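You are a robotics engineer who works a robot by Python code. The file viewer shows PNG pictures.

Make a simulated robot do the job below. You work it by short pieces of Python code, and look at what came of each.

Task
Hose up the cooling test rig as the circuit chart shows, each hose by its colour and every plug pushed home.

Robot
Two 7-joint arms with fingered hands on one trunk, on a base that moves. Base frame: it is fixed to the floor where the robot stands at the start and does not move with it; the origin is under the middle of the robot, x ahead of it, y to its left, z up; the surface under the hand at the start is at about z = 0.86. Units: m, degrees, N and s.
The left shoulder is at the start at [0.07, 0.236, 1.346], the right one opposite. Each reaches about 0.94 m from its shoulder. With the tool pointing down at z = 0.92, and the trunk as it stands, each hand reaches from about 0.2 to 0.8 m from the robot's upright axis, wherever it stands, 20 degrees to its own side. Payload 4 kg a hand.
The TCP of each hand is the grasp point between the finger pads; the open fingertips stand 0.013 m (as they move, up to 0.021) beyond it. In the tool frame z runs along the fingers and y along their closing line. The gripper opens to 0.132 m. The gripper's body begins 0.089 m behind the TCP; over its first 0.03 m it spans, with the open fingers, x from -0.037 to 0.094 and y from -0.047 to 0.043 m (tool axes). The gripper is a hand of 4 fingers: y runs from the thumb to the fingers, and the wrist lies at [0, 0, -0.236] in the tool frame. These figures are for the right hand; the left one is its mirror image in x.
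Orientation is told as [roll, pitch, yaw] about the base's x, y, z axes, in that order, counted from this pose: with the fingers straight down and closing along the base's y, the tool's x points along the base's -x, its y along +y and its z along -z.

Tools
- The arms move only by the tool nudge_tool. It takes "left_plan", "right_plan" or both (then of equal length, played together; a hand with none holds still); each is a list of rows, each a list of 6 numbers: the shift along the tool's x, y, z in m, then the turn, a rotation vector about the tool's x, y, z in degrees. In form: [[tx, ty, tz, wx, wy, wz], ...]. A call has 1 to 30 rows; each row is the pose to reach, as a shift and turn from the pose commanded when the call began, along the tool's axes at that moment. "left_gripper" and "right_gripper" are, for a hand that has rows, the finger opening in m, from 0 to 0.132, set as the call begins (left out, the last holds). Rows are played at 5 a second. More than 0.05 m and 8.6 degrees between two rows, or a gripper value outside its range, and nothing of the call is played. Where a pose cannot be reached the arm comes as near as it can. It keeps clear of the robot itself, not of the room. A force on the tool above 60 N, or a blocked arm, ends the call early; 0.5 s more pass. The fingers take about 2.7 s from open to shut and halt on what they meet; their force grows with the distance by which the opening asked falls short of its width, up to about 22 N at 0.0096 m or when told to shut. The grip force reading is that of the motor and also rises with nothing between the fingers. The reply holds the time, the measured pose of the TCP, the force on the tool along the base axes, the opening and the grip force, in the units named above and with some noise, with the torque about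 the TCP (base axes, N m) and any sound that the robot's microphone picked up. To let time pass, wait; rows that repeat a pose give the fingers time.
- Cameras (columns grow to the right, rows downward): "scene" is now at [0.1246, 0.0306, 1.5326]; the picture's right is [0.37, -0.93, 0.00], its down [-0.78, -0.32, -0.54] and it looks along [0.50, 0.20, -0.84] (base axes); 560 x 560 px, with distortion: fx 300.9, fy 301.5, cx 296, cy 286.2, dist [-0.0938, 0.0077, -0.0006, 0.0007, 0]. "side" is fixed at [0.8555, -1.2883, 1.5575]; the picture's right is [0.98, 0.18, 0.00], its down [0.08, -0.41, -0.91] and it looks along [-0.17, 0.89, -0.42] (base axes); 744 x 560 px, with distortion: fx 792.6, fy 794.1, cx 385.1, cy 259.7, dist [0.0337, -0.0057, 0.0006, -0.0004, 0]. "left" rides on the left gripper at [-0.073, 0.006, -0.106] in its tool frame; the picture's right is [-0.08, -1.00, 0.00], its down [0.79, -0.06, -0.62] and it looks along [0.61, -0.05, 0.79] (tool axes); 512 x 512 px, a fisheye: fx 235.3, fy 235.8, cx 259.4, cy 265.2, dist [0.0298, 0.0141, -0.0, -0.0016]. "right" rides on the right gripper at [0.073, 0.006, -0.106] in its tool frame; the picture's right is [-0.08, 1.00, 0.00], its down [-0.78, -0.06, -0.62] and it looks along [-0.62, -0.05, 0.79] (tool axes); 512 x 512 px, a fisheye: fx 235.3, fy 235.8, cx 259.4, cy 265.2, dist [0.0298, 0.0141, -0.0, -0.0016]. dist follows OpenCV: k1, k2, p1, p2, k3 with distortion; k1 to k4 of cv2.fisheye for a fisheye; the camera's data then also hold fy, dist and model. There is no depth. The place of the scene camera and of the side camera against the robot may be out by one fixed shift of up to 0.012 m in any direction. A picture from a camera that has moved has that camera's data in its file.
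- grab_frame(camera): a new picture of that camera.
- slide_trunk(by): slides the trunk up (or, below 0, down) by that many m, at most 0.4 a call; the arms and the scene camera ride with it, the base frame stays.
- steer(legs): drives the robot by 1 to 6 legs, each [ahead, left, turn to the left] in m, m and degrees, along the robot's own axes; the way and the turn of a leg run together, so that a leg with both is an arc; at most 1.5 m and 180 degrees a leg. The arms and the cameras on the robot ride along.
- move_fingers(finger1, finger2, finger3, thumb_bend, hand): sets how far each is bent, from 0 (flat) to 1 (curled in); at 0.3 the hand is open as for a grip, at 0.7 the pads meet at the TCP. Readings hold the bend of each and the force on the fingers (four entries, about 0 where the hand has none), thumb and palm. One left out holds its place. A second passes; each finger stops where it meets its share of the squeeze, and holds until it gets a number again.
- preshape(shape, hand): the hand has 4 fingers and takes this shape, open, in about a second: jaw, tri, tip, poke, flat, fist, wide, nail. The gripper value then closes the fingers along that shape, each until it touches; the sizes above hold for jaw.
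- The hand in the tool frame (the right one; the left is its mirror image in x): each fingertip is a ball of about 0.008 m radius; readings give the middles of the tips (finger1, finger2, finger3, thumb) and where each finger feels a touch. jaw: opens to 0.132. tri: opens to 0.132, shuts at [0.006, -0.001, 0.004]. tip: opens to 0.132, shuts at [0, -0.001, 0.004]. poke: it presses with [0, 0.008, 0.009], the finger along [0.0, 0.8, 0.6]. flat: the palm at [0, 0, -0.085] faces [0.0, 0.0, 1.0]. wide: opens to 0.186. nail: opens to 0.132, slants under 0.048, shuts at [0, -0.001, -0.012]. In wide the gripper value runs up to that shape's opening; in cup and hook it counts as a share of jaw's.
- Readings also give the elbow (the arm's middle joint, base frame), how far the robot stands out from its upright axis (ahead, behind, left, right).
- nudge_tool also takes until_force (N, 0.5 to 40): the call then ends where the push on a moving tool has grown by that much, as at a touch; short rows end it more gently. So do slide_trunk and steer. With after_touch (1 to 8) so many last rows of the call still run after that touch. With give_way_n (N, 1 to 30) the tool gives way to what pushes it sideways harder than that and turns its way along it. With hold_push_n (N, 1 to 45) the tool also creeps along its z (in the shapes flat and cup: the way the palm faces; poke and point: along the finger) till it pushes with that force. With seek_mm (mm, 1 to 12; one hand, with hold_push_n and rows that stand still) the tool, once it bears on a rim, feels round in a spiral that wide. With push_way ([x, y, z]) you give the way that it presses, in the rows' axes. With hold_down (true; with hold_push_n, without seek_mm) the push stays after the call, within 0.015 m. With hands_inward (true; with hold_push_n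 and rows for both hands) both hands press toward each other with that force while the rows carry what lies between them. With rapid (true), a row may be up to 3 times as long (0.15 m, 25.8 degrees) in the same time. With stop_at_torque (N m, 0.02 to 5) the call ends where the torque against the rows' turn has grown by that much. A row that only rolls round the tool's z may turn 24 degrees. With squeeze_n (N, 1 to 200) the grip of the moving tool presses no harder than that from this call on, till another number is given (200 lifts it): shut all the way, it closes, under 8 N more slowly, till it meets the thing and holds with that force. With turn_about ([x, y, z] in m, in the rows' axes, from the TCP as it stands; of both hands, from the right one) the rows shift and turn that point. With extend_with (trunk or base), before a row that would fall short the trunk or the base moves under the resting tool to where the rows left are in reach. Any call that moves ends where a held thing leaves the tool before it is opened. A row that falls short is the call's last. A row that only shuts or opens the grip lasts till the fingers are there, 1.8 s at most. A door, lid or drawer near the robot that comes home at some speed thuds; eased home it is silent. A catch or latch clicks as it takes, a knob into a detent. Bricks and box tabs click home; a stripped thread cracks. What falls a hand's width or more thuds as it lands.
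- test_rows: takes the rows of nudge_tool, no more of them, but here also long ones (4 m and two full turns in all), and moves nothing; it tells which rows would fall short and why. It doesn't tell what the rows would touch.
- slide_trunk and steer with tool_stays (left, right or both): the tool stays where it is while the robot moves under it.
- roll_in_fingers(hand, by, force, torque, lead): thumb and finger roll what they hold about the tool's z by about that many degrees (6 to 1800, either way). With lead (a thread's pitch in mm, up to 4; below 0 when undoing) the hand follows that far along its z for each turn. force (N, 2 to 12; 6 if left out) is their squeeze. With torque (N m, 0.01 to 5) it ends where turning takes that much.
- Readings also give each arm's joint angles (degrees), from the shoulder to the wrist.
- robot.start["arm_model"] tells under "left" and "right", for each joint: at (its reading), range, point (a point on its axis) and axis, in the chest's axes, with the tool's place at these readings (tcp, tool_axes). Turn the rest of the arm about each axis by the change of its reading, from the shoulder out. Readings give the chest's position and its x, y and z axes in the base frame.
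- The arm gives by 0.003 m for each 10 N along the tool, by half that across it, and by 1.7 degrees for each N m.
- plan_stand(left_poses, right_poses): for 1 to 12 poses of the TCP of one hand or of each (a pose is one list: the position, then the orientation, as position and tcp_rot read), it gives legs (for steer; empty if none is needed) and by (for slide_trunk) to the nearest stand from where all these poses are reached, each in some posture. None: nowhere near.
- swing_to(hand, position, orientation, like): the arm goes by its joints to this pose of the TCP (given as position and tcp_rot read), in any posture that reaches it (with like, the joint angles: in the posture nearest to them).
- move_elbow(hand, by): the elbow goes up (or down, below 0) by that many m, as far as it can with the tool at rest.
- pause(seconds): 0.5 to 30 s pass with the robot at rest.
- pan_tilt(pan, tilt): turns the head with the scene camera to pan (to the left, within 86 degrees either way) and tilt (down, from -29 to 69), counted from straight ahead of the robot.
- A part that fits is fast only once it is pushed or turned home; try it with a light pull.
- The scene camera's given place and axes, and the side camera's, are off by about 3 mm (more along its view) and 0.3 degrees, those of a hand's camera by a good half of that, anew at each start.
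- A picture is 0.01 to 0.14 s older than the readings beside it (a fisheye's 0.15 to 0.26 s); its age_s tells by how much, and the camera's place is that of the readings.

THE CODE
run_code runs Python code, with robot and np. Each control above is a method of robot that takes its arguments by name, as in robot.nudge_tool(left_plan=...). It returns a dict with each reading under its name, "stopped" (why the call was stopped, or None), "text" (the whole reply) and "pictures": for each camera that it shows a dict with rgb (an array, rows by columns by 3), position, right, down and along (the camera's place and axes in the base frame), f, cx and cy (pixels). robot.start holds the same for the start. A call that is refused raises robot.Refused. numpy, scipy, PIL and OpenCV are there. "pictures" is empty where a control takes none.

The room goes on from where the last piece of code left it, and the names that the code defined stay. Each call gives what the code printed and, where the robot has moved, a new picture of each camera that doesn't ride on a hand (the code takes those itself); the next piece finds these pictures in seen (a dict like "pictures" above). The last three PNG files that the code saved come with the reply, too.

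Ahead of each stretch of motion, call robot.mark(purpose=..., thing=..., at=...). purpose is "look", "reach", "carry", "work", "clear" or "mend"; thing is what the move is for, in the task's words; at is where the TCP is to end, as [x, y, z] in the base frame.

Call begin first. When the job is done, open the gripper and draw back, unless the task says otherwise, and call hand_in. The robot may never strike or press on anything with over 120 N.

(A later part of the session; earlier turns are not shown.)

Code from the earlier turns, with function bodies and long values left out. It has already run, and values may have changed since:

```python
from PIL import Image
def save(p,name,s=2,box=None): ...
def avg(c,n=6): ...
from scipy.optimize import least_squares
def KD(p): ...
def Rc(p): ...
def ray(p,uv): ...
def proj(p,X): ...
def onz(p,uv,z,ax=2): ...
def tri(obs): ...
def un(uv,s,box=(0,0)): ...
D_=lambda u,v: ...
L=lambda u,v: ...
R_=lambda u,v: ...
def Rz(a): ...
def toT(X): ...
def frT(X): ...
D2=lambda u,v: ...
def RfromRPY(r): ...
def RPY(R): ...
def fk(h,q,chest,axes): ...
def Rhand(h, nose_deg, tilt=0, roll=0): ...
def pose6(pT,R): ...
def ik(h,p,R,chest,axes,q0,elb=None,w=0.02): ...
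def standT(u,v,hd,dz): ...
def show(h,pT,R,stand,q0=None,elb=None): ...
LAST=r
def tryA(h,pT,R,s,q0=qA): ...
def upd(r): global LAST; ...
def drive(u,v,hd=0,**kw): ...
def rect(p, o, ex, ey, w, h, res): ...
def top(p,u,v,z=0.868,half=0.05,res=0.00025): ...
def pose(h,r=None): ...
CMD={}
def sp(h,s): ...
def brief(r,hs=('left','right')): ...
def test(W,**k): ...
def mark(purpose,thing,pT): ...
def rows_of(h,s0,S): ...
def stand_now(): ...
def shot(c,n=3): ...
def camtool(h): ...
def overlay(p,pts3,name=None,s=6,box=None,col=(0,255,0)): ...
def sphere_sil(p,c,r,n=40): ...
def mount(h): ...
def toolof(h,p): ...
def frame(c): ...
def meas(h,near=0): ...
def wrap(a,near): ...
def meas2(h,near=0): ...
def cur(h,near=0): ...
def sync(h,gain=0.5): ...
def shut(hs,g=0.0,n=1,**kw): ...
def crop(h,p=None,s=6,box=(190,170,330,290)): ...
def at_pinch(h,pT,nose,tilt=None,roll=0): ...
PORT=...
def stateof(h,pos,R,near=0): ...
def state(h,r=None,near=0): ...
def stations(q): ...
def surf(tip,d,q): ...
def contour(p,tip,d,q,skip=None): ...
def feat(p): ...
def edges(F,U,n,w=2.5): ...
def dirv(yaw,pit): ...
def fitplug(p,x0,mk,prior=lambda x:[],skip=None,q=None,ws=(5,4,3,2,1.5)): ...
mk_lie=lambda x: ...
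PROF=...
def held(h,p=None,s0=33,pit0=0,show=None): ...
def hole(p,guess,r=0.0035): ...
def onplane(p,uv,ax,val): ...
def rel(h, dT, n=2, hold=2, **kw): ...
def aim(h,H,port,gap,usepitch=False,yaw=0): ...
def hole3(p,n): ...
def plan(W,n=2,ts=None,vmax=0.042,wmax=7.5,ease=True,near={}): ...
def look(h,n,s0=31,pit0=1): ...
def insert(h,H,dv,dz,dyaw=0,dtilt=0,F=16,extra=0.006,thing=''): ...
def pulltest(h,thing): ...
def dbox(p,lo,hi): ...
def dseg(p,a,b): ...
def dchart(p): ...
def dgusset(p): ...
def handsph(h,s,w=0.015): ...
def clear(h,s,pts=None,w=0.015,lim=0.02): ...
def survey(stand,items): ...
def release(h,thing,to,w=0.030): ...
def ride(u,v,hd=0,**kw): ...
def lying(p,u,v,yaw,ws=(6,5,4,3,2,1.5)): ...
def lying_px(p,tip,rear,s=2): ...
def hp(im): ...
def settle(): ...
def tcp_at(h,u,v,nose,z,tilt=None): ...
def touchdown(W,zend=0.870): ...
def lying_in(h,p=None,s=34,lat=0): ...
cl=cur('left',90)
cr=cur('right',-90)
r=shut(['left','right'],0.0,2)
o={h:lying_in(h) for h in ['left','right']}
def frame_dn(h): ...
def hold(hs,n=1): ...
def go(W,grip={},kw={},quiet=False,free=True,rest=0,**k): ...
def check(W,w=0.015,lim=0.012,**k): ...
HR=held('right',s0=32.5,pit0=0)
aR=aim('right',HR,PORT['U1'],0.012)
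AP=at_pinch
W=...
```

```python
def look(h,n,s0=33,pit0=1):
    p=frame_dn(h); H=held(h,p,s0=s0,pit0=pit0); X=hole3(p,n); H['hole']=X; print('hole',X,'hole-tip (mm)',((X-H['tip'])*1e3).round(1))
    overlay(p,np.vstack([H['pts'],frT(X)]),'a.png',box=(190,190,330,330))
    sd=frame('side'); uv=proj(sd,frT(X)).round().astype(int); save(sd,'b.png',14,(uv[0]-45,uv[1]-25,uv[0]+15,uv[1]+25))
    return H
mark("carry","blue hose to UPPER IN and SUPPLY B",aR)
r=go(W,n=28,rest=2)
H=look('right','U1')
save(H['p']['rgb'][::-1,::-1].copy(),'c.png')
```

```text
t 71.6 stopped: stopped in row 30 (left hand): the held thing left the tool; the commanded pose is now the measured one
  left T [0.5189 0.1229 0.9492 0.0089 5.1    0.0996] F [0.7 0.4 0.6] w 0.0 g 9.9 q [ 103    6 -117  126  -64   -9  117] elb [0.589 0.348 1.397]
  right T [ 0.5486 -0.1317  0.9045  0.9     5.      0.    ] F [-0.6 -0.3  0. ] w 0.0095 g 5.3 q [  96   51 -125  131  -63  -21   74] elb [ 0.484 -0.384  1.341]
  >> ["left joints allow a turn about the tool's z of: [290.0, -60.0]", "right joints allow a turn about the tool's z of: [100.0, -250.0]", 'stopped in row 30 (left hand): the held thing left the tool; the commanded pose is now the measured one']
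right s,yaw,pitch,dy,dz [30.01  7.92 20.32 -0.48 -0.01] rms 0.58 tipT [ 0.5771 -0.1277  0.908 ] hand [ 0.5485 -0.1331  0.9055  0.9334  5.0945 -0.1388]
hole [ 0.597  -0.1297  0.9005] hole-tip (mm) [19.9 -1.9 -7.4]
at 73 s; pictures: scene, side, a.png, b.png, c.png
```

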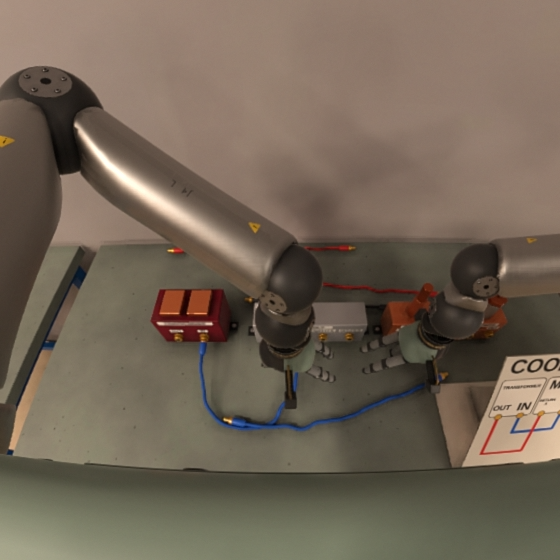

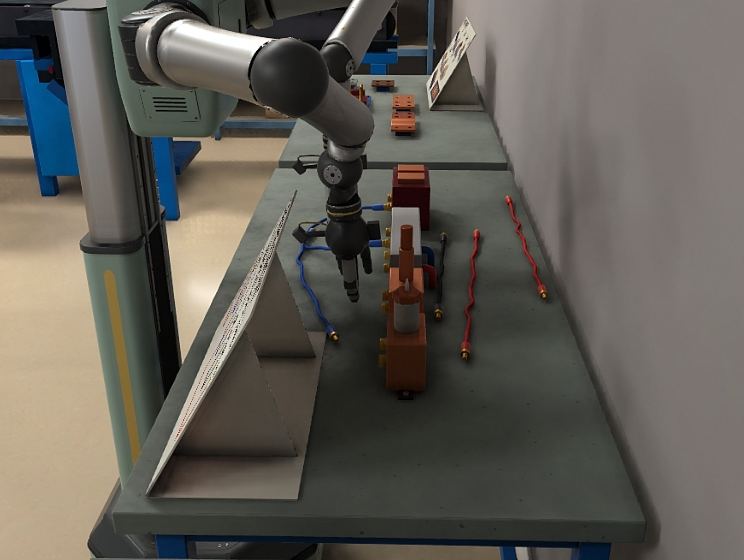

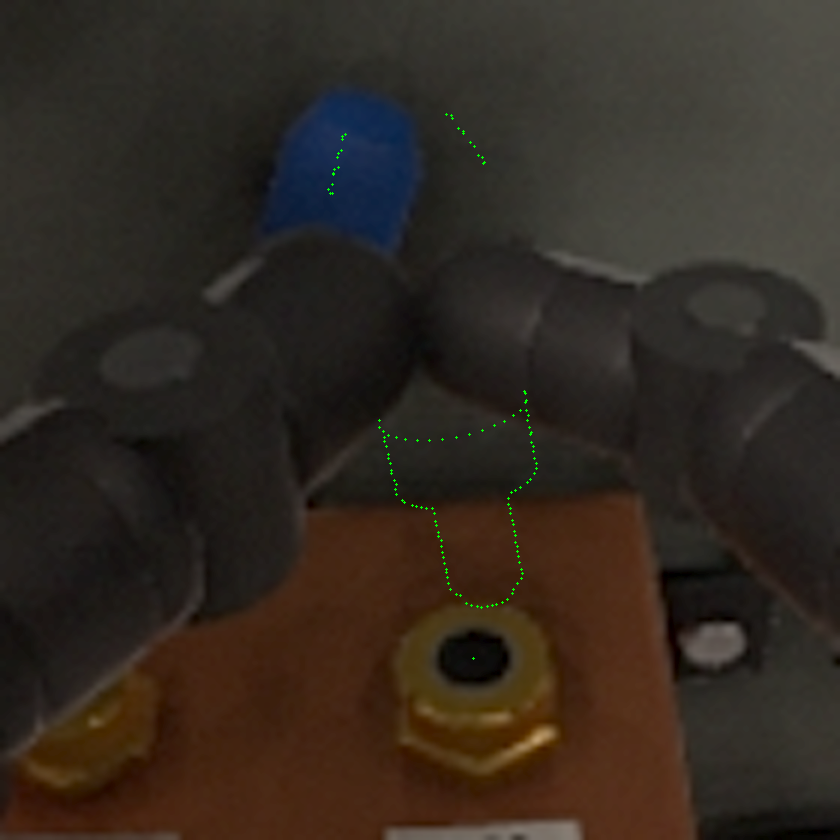

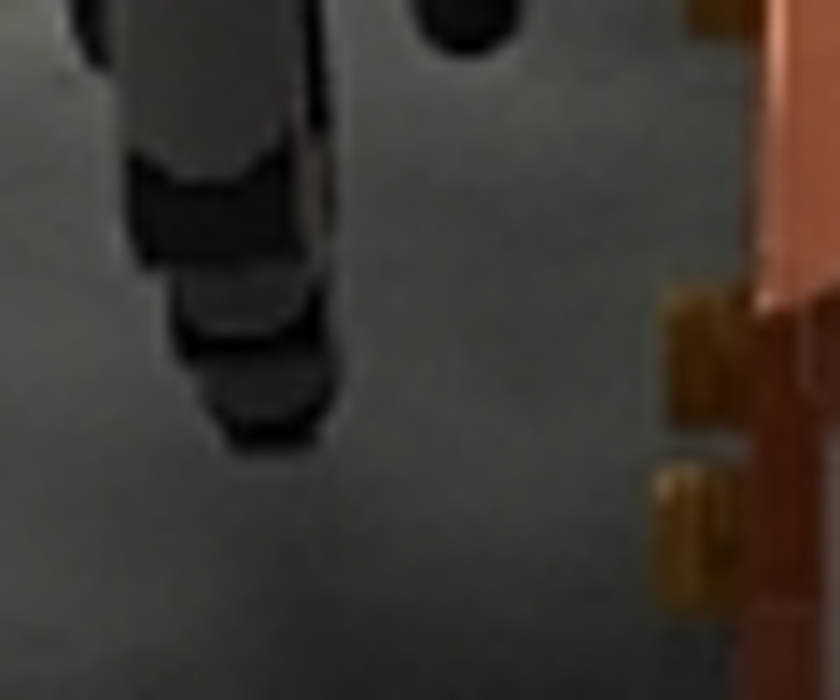

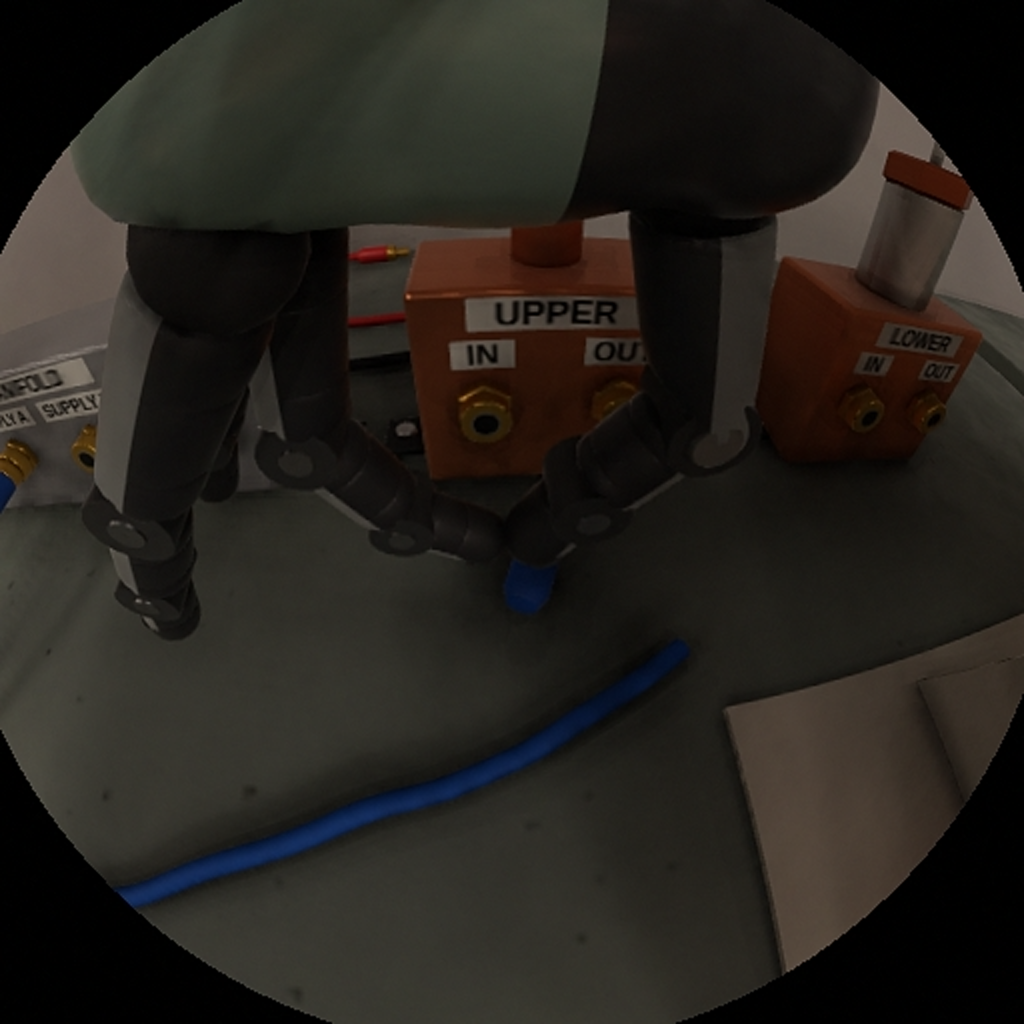

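```python
settle(); CMD.clear()
P5={c:frame(c) for c in ['scene','side','left','right']}
save(P5['scene'],'a.png',4,(150,260,500,480));save(P5['left']['rgb'][::-1,::-1].copy(),'b.png');save(P5['right']['rgb'][::-1,::-1].copy(),'c.png')
brief(LAST)
```

```text
t 73.7 stopped: None
  left T [0.5189 0.1229 0.9492 0.0089 5.1    0.0996] F [-0.5 -0.3 -0.2] w 0.0 g 22.2 q [ 103    6 -117  126  -64   -9  117] elb [0.589 0.348 1.397]
  right T [ 0.5486 -0.1317  0.9045  0.9     5.      0.    ] F [ 0.  -0.4  0.3] w 0.0 g 22.0 q [  96   51 -125  131  -63  -21   74] elb [ 0.485 -0.385  1.344]
at 74 s; pictures: scene, side, a.png, b.png, c.png
```

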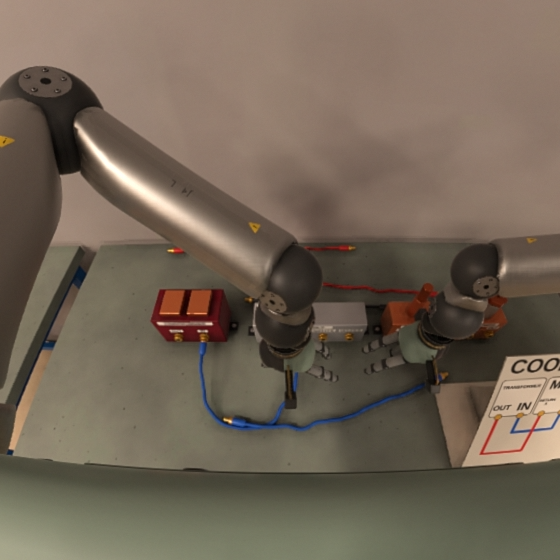

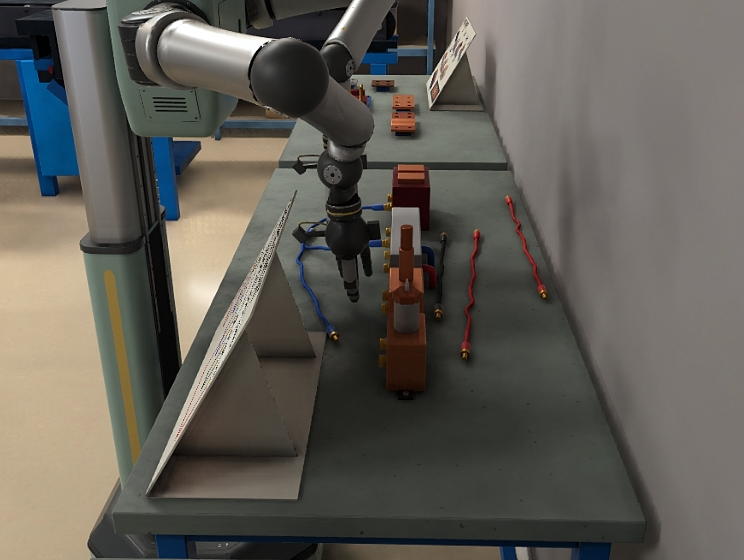

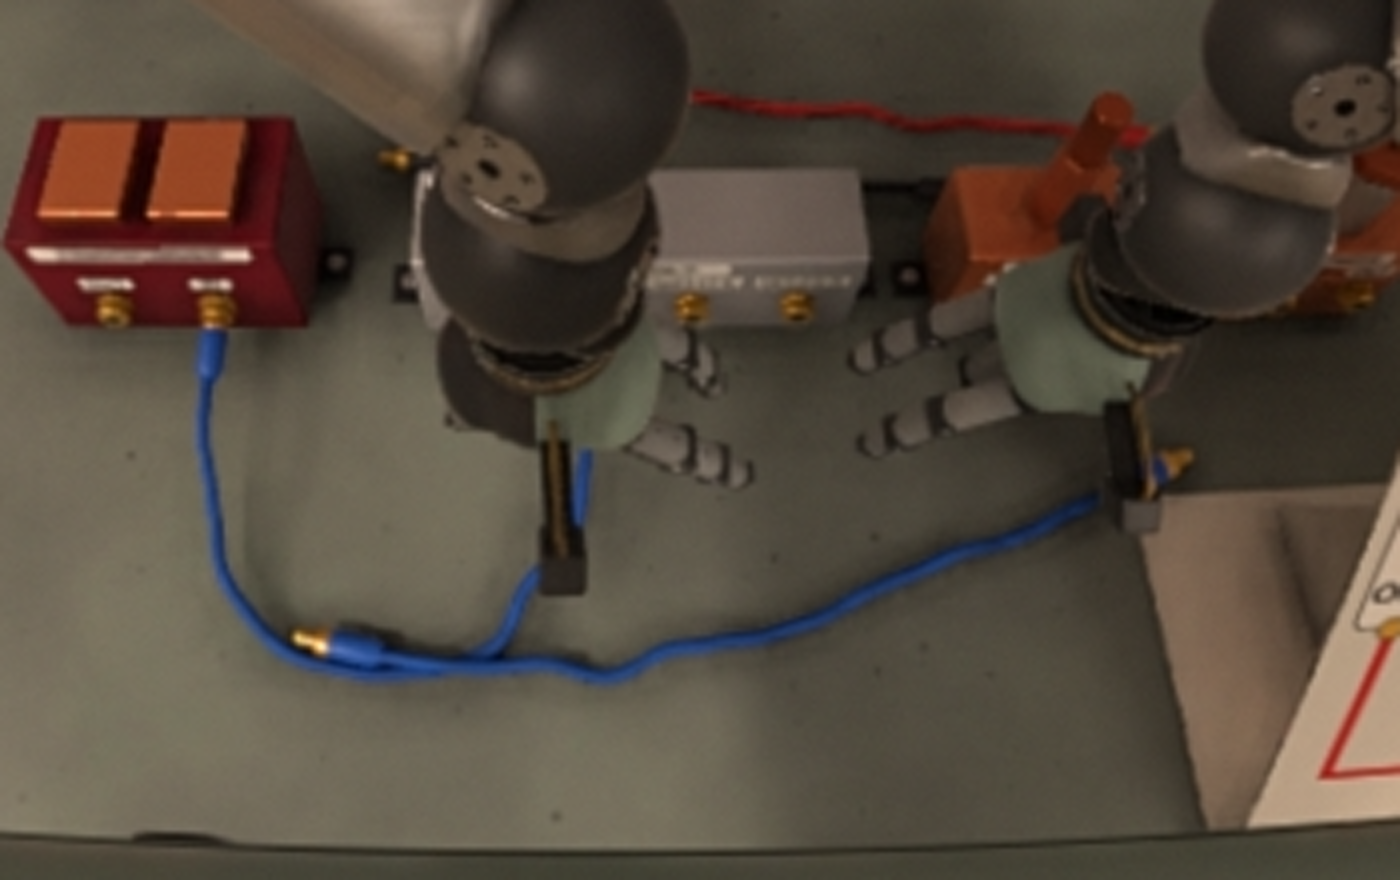

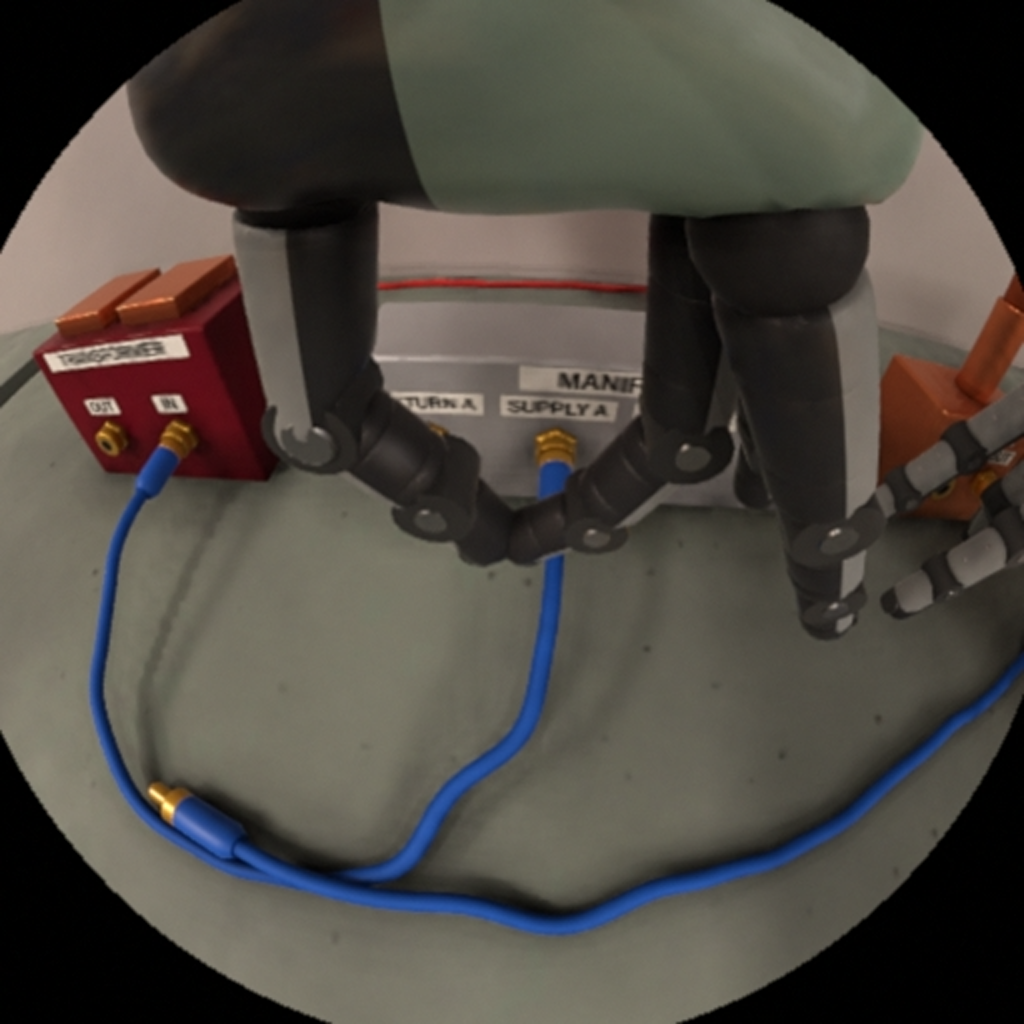

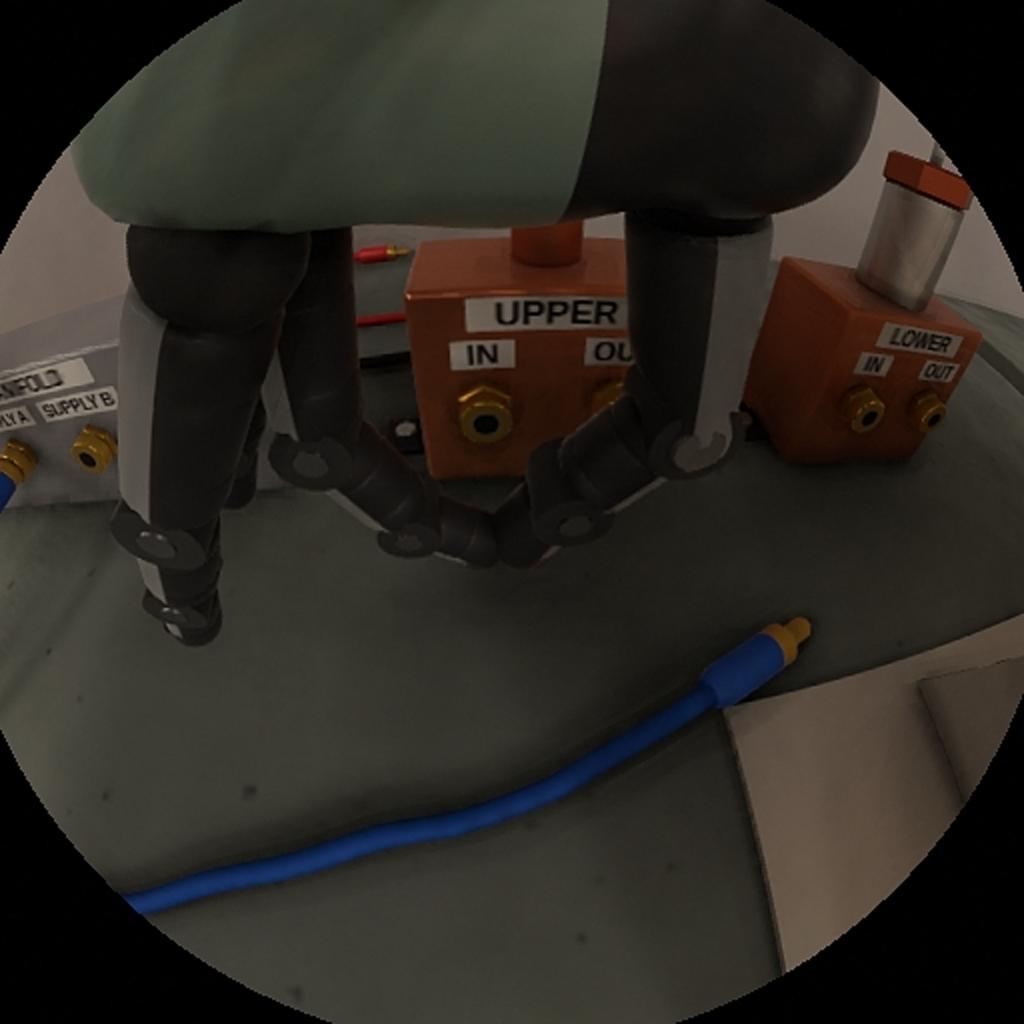

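```python
unf=lambda q:(1023-q[0],1023-q[1])
xL,ptsL=lying_px(P5['left'],unf((151,787)),unf((240,848)))
xR,ptsR=lying_px(P5['right'],unf((810,622)),unf((707,692)))
print('tri L tip',toT(tri([(P5['left'],un(unf((153,789)),2)),(P5['scene'],un((294,637),4,(150,260)))])[0]),'rear',toT(tri([(P5['left'],un(unf((238,847)),2)),(P5['scene'],un((385,657),4,(150,260)))])[0]))
Image.fromarray(np.hstack([top(P5['left'],0.41,0.23,z=0.866,half=0.08,res=0.0002),top(P5['scene'],0.41,0.23,z=0.866,half=0.08,res=0.0002)])).save('a.png')
PIN=np.array([0,0,0.0])
IT=[('left',[0.40,0.245,0.868],78,0),('left',[0.40,0.245,0.93],78,0),('left',[0.42,0.35,0.89],78,0),('right',[0.47,-0.11,0.868],-68,0),('right',[0.47,-0.11,0.93],-68,0),('left',[0.52,0.13,0.92],0,0),('right',[0.575,-0.129,0.9],0,0),('left',[0.575,0.046,0.9],0,0)]
for stand in [(0.04,0.05,0,0.0),(0.07,0.05,0,0.06),(0.07,0.10,0,0.09),(0.0,0.05,0,-0.015)]: survey(stand,IT)
```

```text
tip [0.4277 0.258 ] yaw 82.7 rms 0.67
tip [ 0.5226 -0.2391] yaw -69.3 rms 0.44
tri L tip [0.4307 0.255  0.8698] rear [0.4208 0.2058 0.8777]
stand (0.04, 0.05, 0, 0.0)
   left [0.4, 0.245, 0.868] 78 0.0 [  81   44 -114  122  -67  -21  153] elb [0.37 0.5  1.29] {}
   left [0.4, 0.245, 0.93] 78 0.0 [  90   45 -113  129  -72  -14  160] elb [0.37 0.51 1.33] {}
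   left [0.42, 0.35, 0.89] 78 0.0 [  86   62 -115  121  -66  -16  134] elb [0.3  0.58 1.32] {}
   right [0.47, -0.11, 0.868] -68 0.0 [  81   35 -110  108  -68  -14  140] elb [ 0.4  -0.36  1.29] {}
   right [0.47, -0.11, 0.93] -68 0.0 [  89   36 -108  115  -73   -9  145] elb [ 0.4  -0.37  1.33] {}
   left [0.52, 0.13, 0.92] 0 0.0 [  91   21 -112   99  -68   -2   78] elb [0.44 0.38 1.34] {}
   right [0.575, -0.129, 0.9] 0 0.0 [  92   29 -118   91  -63    1   61] elb [ 0.42 -0.33  1.34] {'M': (0.001, 15), 'postU': (-0.003, 6)}
   left [0.575, 0.046, 0.9] 0 0.0 [  88    4 -113   75  -67    4   73] elb [0.45 0.28 1.32] {'M': (0.001, 19)}
stand (0.07, 0.05, 0, 0.06)
   left [0.4, 0.245, 0.868] 78 0.0 [  72   43 -116  118  -61  -29  149] elb [0.39 0.5  1.31] {}
   left [0.4, 0.245, 0.93] 78 0.0 [  81   45 -116  127  -67  -24  157] elb [0.4  0.51 1.35] {}
   left [0.42, 0.35, 0.89] 78 0.0 [  78   61 -118  118  -57  -23  130] elb [0.32 0.57 1.35] {}
   right [0.47, -0.11, 0.868] -68 0.0 [  74   34 -112  106  -63  -21  137] elb [ 0.42 -0.36  1.31] {}
   right [0.47, -0.11, 0.93] -68 0.0 [  81   36 -111  114  -68  -17  144] elb [ 0.43 -0.37  1.35] {}
   left [0.52, 0.13, 0.92] 0 0.0 [  85   20 -116   99  -63   -9   79] elb [0.47 0.38 1.36] {}
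   right [0.575, -0.129, 0.9] 0 0.0 [  86   29 -121   91  -58   -4   62] elb [ 0.45 -0.33  1.37] {'M': (0.001, 15), 'postU': (-0.003, 6)}
   left [0.575, 0.046, 0.9] 0 0.0 [  82    4 -116   76  -62   -1   74] elb [0.48 0.28 1.35] {'M': (0.001, 19)}
stand (0.07, 0.1, 0, 0.09)
   left [0.4, 0.245, 0.868] 78 0.0 [  67   34 -114  112  -61  -31  152] elb [0.41 0.5  1.3 ] {}
   left [0.4, 0.245, 0.93] 78 0.0 [  76   35 -114  121  -67  -26  162] elb [0.43 0.51 1.35] {}
   left [0.42, 0.35, 0.89] 78 0.0 [  73   51 -117  115  -56  -26  136] elb [0.36 0.59 1.35] {}
   right [0.47, -0.11, 0.868] -68 0.0 [  71   41 -114  103  -57  -22  127] elb [ 0.4  -0.34  1.33] {}
   right [0.47, -0.11, 0.93] -68 0.0 [  79   43 -114  112  -64  -19  134] elb [ 0.4  -0.35  1.37] {}
   left [0.52, 0.13, 0.92] 0 0.0 [  81   11 -116   91  -62   -9   80] elb [0.48 0.37 1.37] {}
   right [0.575, -0.129, 0.9] 0 0.0 [  84   33 -124   89  -53   -4   56] elb [ 0.44 -0.31  1.39] {'M': (0.001, 15), 'postU': (-0.003, 6)}
   left [0.575, 0.046, 0.9] 0 0.0 [  78   -6 -118   64  -61    1   73] elb [0.47 0.27 1.35] {'M': (0.001, 19)}
stand (0.0, 0.05, 0, -0.015)
   left [0.4, 0.245, 0.868] 78 0.0 [  83   43 -111  117  -69  -16  150] elb [0.34 0.5  1.29] {}
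   left [0.4, 0.245, 0.93] 78 0.0 [  91   45 -110  123  -74   -9  155] elb [0.34 0.51 1.33] {}
   left [0.42, 0.35, 0.89] 78 0.0 [  88   59 -112  115  -68  -11  133] elb [0.27 0.56 1.31] {}
   right [0.47, -0.11, 0.868] -68 0.0 [  83   33 -108  102  -70  -10  136] elb [ 0.37 -0.35  1.28] {}
   right [0.47, -0.11, 0.93] -68 0.0 [  90   35 -106  108  -75   -5  140] elb [ 0.37 -0.36  1.32] {}
   left [0.52, 0.13, 0.92] 0 0.0 [  93   19 -112   91  -69    2   73] elb [0.4  0.37 1.34] {}
   right [0.575, -0.129, 0.9] 0 0.0 [  93   25 -118   82  -64    7   57] elb [ 0.39 -0.31  1.33] {'M': (0.001, 15), 'postU': (-0.003, 6)}
   left [0.575, 0.046, 0.9] 0 0.0 [  90    0 -115   65  -67   11   67] elb [0.41 0.26 1.32] {'M': (0.001, 19)}
at 74 s; pictures: a.png
```

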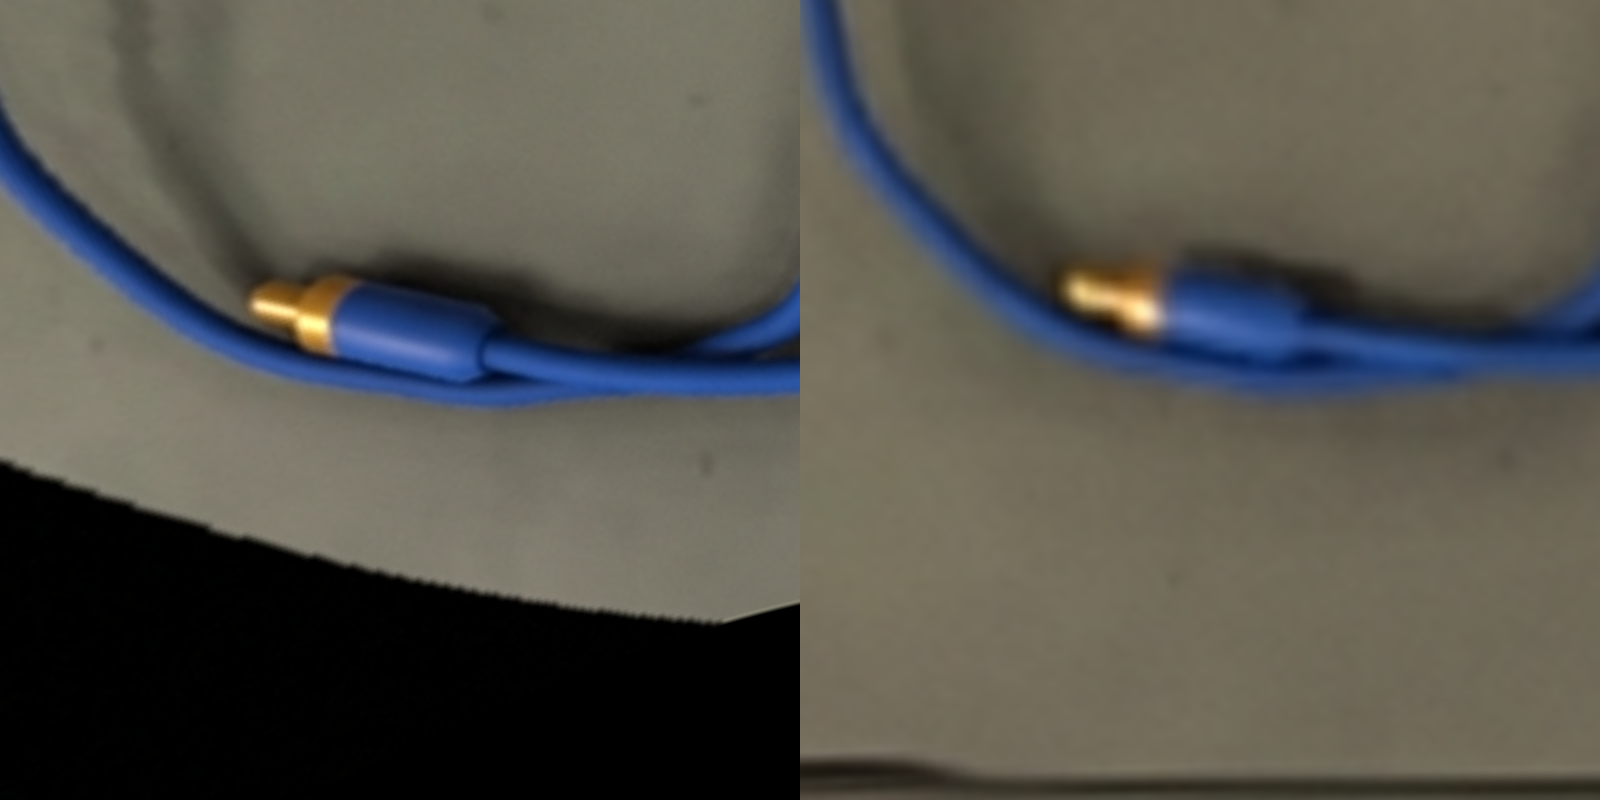

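```python
mark("mend","fallen blue hose, left plug",[0.424,0.221,0.875])
upd(robot.preshape(shape='nail',hand='left')); r=upd(robot.preshape(shape='nail',hand='right'))
brief(r); print(r['left_fingertips'],r['right_fingertips'],r['left_bend'])
```

```text
t 75.5 stopped: None
  left T [0.5189 0.1229 0.9492 0.0089 5.1    0.0996] F [-0.5 -0.2 -0.1] w 0.1317 g 0.0 q [ 103    6 -117  126  -64   -9  117] elb [0.589 0.348 1.397]
  right T [ 0.5486 -0.1317  0.9046  0.9     5.      0.    ] F [ 0.3 -1.  -0.2] w 0.132 g 0.0 q [  96   51 -125  131  -63  -21   74] elb [ 0.485 -0.385  1.344]
[[-0.0234, 0.1006, -0.0107], [0.0005, 0.0731, 0.0063], [0.0229, 0.1015, -0.0119], [-0.0001, -0.0764, 0.0044]] [[0.0224, 0.1012, -0.0119], [0.0001, 0.071, 0.0063], [-0.0226, 0.1015, -0.0113], [-0.0003, -0.0697, 0.006]] [0.02, 0.3, 0.01, 0.3]
at 76 s; pictures: scene, side
```

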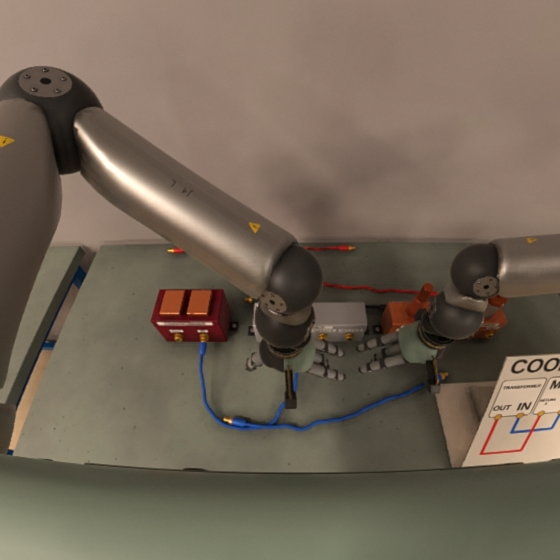

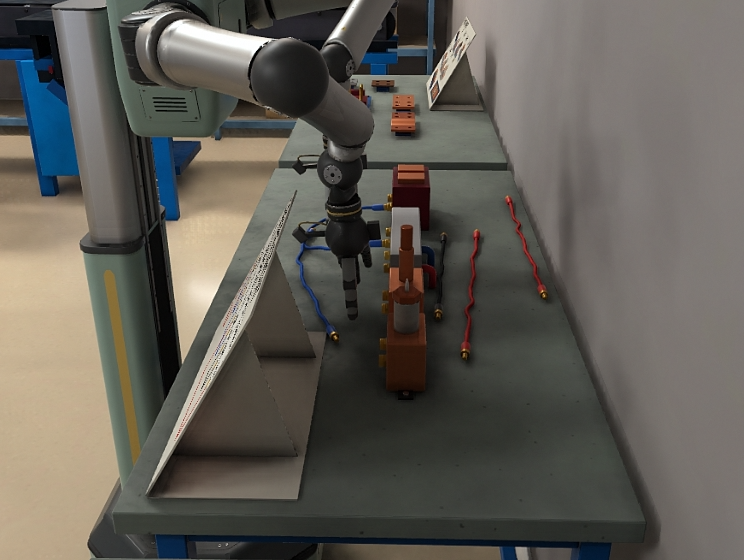

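```python
mark("mend","fallen blue hose, left plug",[0.424,0.221,0.875])
r=ride(0.04,0.05,tool_stays='both'); brief(r)
W={'left':[[0.47,0.18,0.945,40,3,0],[0.422,0.219,0.915,79,3,0]],'right':[[0.52,-0.115,0.94,-15,4,0],[0.47,-0.10,0.95,-65,3,0]]}
check(W,w=0.08)
```

```text
base T [0.0413 0.0488 0.    ] 0.1999999999999993 None
t 78.9 stopped: None
  left T [0.5219 0.1197 0.9485 0.0089 5.1    0.0996] F [-0.3 -0.4 -0.3] w 0.1317 g 0.2 q [ 104   17 -122  109  -60   -2   89] elb [0.447 0.363 1.404]
  right T [ 0.5518 -0.1334  0.9052  0.9     5.      0.    ] F [-0.6  0.3  0.2] w 0.1315 g 0.1 q [  94   35 -118  104  -62   -8   67] elb [ 0.413 -0.361  1.346]
17 rows
  hand gap min 0.052 span [0.26  0.263 0.269 0.276 0.283 0.29  0.295 0.3   0.305 0.309 0.313 0.316 0.319 0.322 0.324 0.324 0.324]
17 rows: every row is in reach
left fingertips at the last pose, as now bent (base frame): [[0.483, 0.256, 0.924], [0.455, 0.281, 0.908], [0.485, 0.302, 0.928], [0.306, 0.286, 0.91]]
right fingertips at the last pose, as now bent (base frame): [[0.553, 0.052, 0.959], [0.541, 0.015, 0.943], [0.578, 0.013, 0.962], [0.418, -0.068, 0.946]]
at 79 s; pictures: scene, side
```

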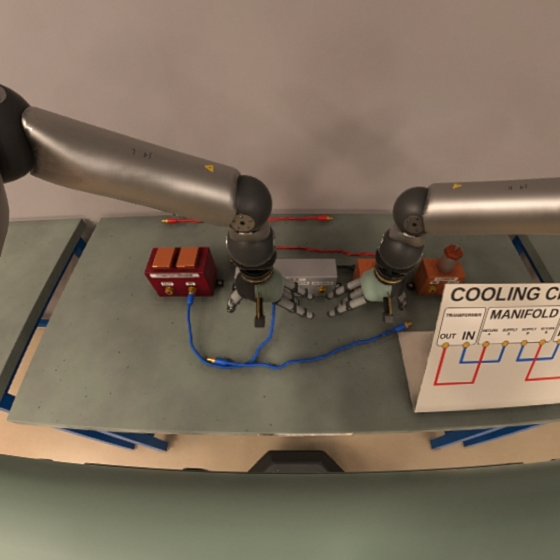

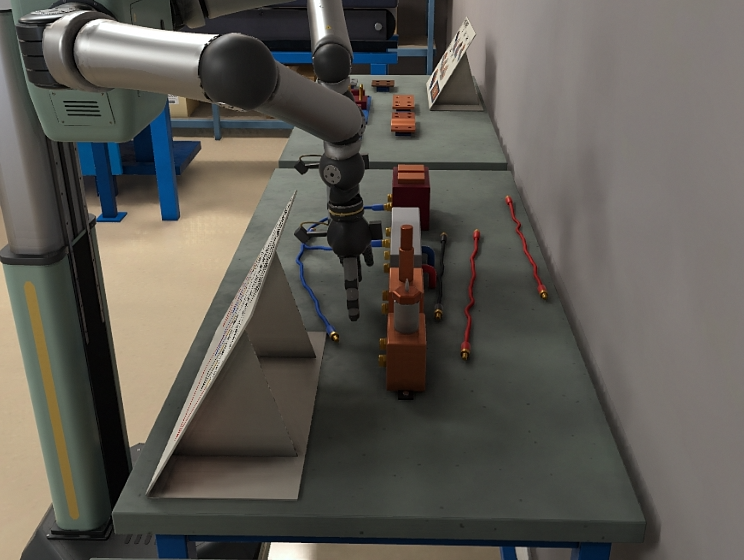

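```python
r=go(W,grip={'left':0.030,'right':0.030},rest=2)
print(r['left_fingertips'],r['right_fingertips'],r['left_bend'])
P6={c:frame(c) for c in ['scene','side','left','right']}
uv=proj(P6['side'],pose('right')[0]).round().astype(int)
Image.fromarray(crop('side',P6['side'],s=10,box=(uv[0]-55,uv[1]-70,uv[0]+65,uv[1]+30))).save('a.png')
Image.fromarray(np.hstack([crop(h,P6[h],s=4,box=(150,150,370,340)) for h in ['left','right']])).save('b.png')
```

```text
t 83.4 stopped: None
  left T [ 0.4217  0.2192  0.9145 79.0051  2.9     0.0999] F [-0.4 -0.4  0.3] w 0.0303 g 0.0 q [  96   34 -121  126  -67  -12  167] elb [0.415 0.46  1.356]
  right T [  0.4697  -0.1002   0.948  -65.       3.       0.    ] F [0.5 0.2 0.5] w 0.0298 g 0.2 q [  96   32 -112  119  -73   -6  150] elb [ 0.421 -0.346  1.359]
  >> ["left joints allow a turn about the tool's z of: [340.0, 0.0]", "right joints allow a turn about the tool's z of: [20.0, -330.0]"]
[[-0.0228, 0.1029, -0.0122], [0.0007, 0.0233, -0.0112], [0.0229, 0.1015, -0.0119], [-0.0003, -0.0243, -0.0116]] [[0.0234, 0.1026, -0.0128], [-0.0002, 0.0217, -0.0114], [-0.0229, 0.1028, -0.0131], [0.0, -0.0246, -0.0124]] [0.0, 0.66, 0.01, 0.5]
at 83 s; pictures: scene, side, a.png, b.png
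```

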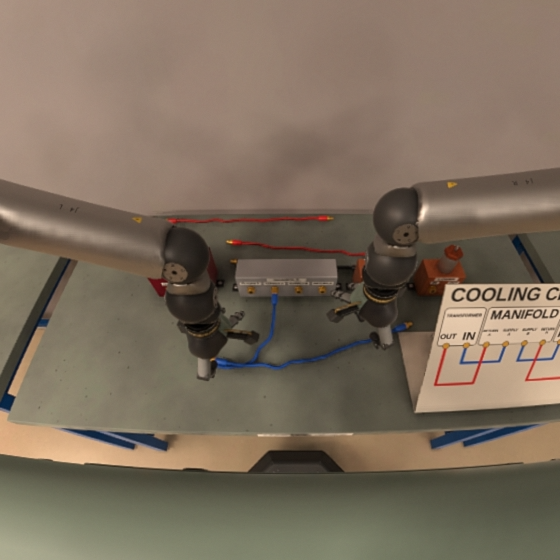

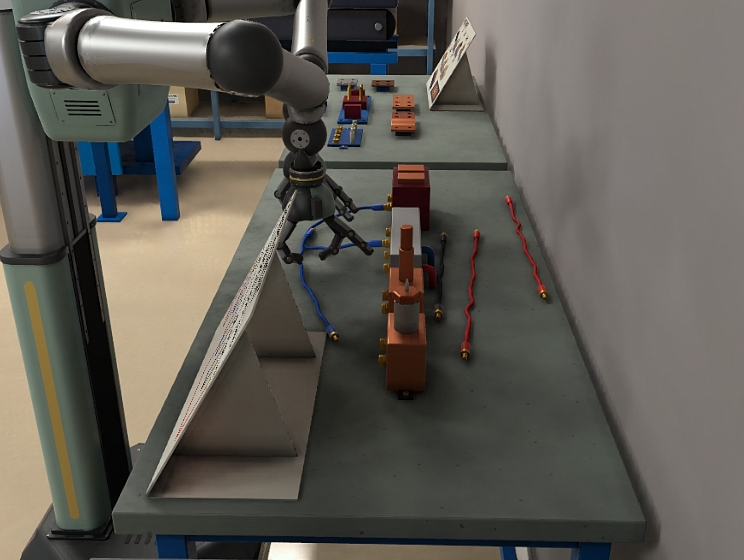

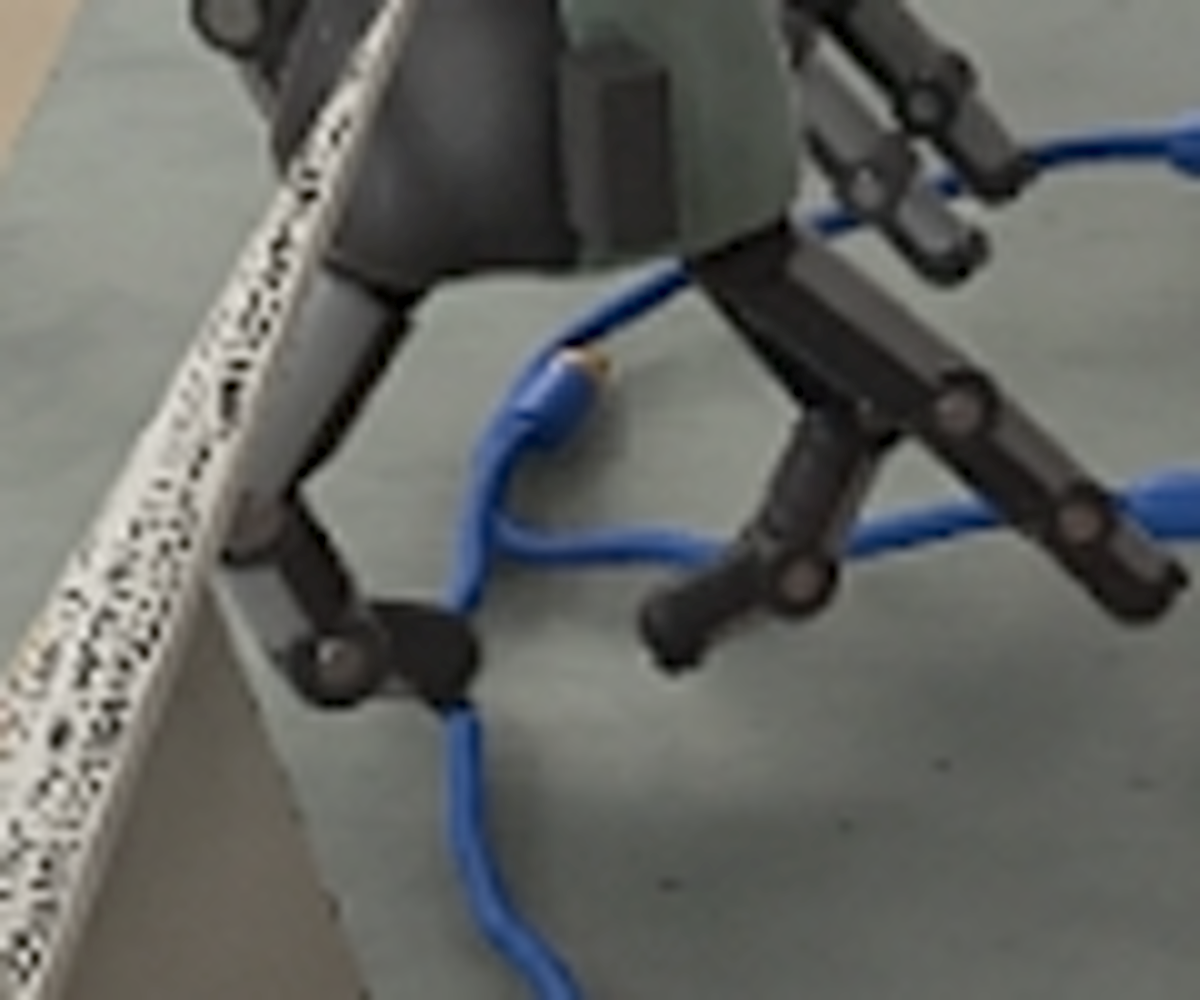

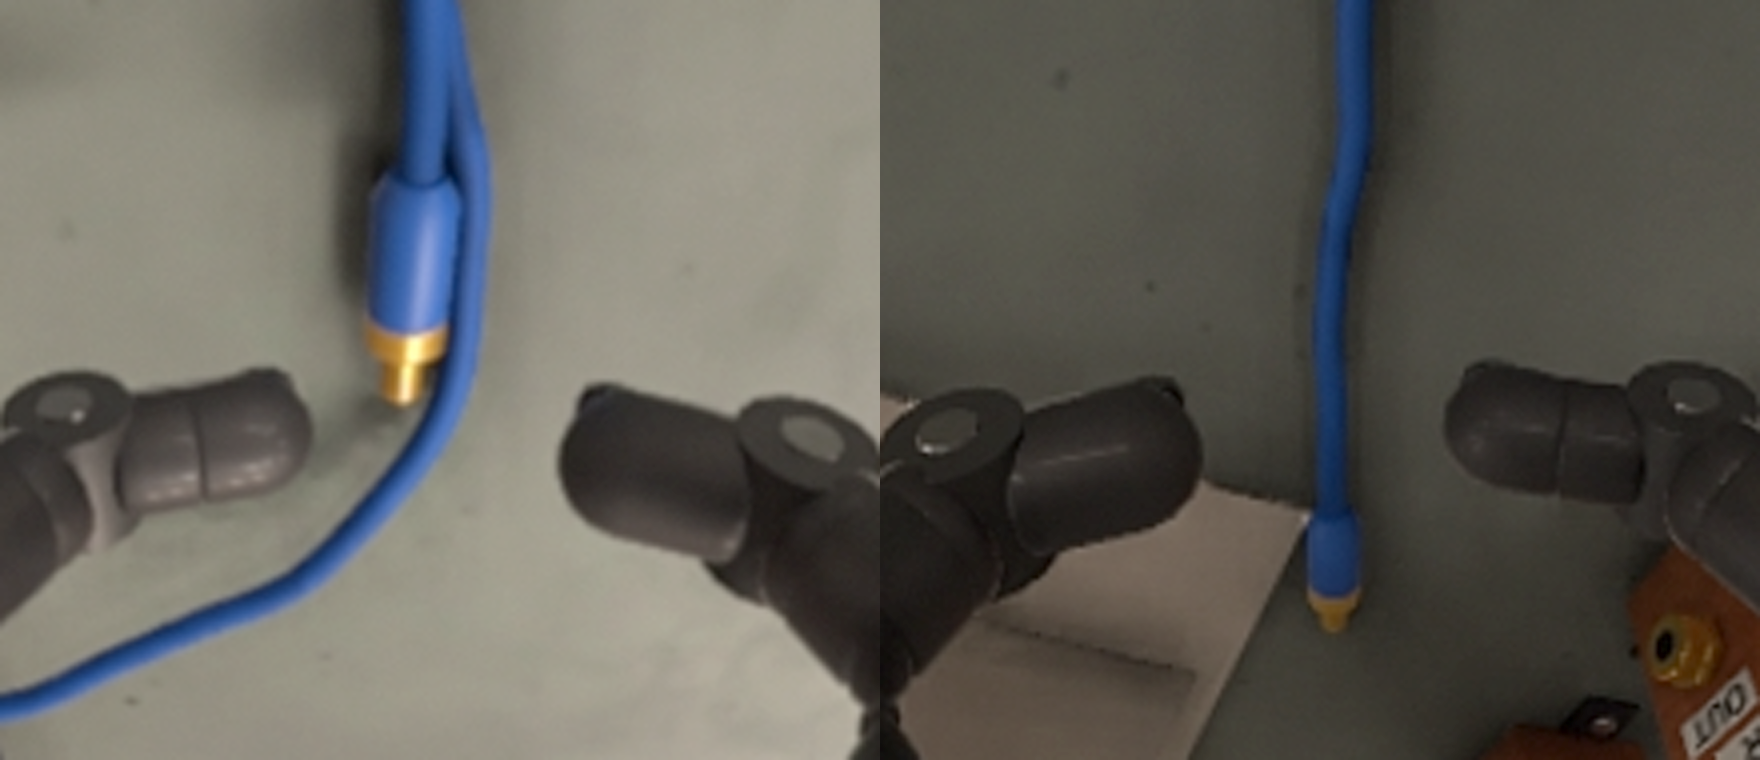

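```python
def fitmulti(ps,x0,ws=(5,4,3,2,1.5)):
    mk=lambda x:(frT(x[:3]*1e-3),dirv(x[3],x[4])); x=np.array(x0,float); Fs=[feat(p) for p in ps]
    for w in ws:
        D=[]
        for p,F in zip(ps,Fs):
            idx,n=contour(p,*mk(x),PROF); E,wt=edges(F,proj(p,surf(*mk(x),PROF)[0].reshape(-1,3)[idx]),n,w); D.append((idx,n,E,wt))
        x=least_squares(lambda x:np.concatenate([((proj(p,surf(*mk(x),PROF)[0].reshape(-1,3)[d[0]])-d[2])*d[1]).sum(1)*d[3] for p,d in zip(ps,D)]),x,loss='soft_l1',f_scale=.5).x
    return x,[surf(*mk(x),PROF)[0].reshape(-1,3)[d[0]] for d in D]
x,pp=fitmulti([P5['left'],P6['left']],[430.7,255,870,79,-9]); print(x)
print('grasp point',x[:3]*1e-3-toT(dirv(x[3],x[4]))*0.034)
Image.fromarray(np.hstack([overlay(P5['left'],pp[0],s=5),overlay(P6['left'],pp[1],s=5)])).save('a.png')
print('hose1',toT(tri([(P5['left'],un(unf((200,853)),2)),(P6['left'],un((472,280),4,(150,150)))])[0]))
```

```text
[429.9297 242.2263 883.8884  81.2037 -13.9491]
grasp point [0.4249 0.2096 0.8921]
hose1 [0.4168 0.2089 0.8983]
at 83 s; pictures: a.png
```

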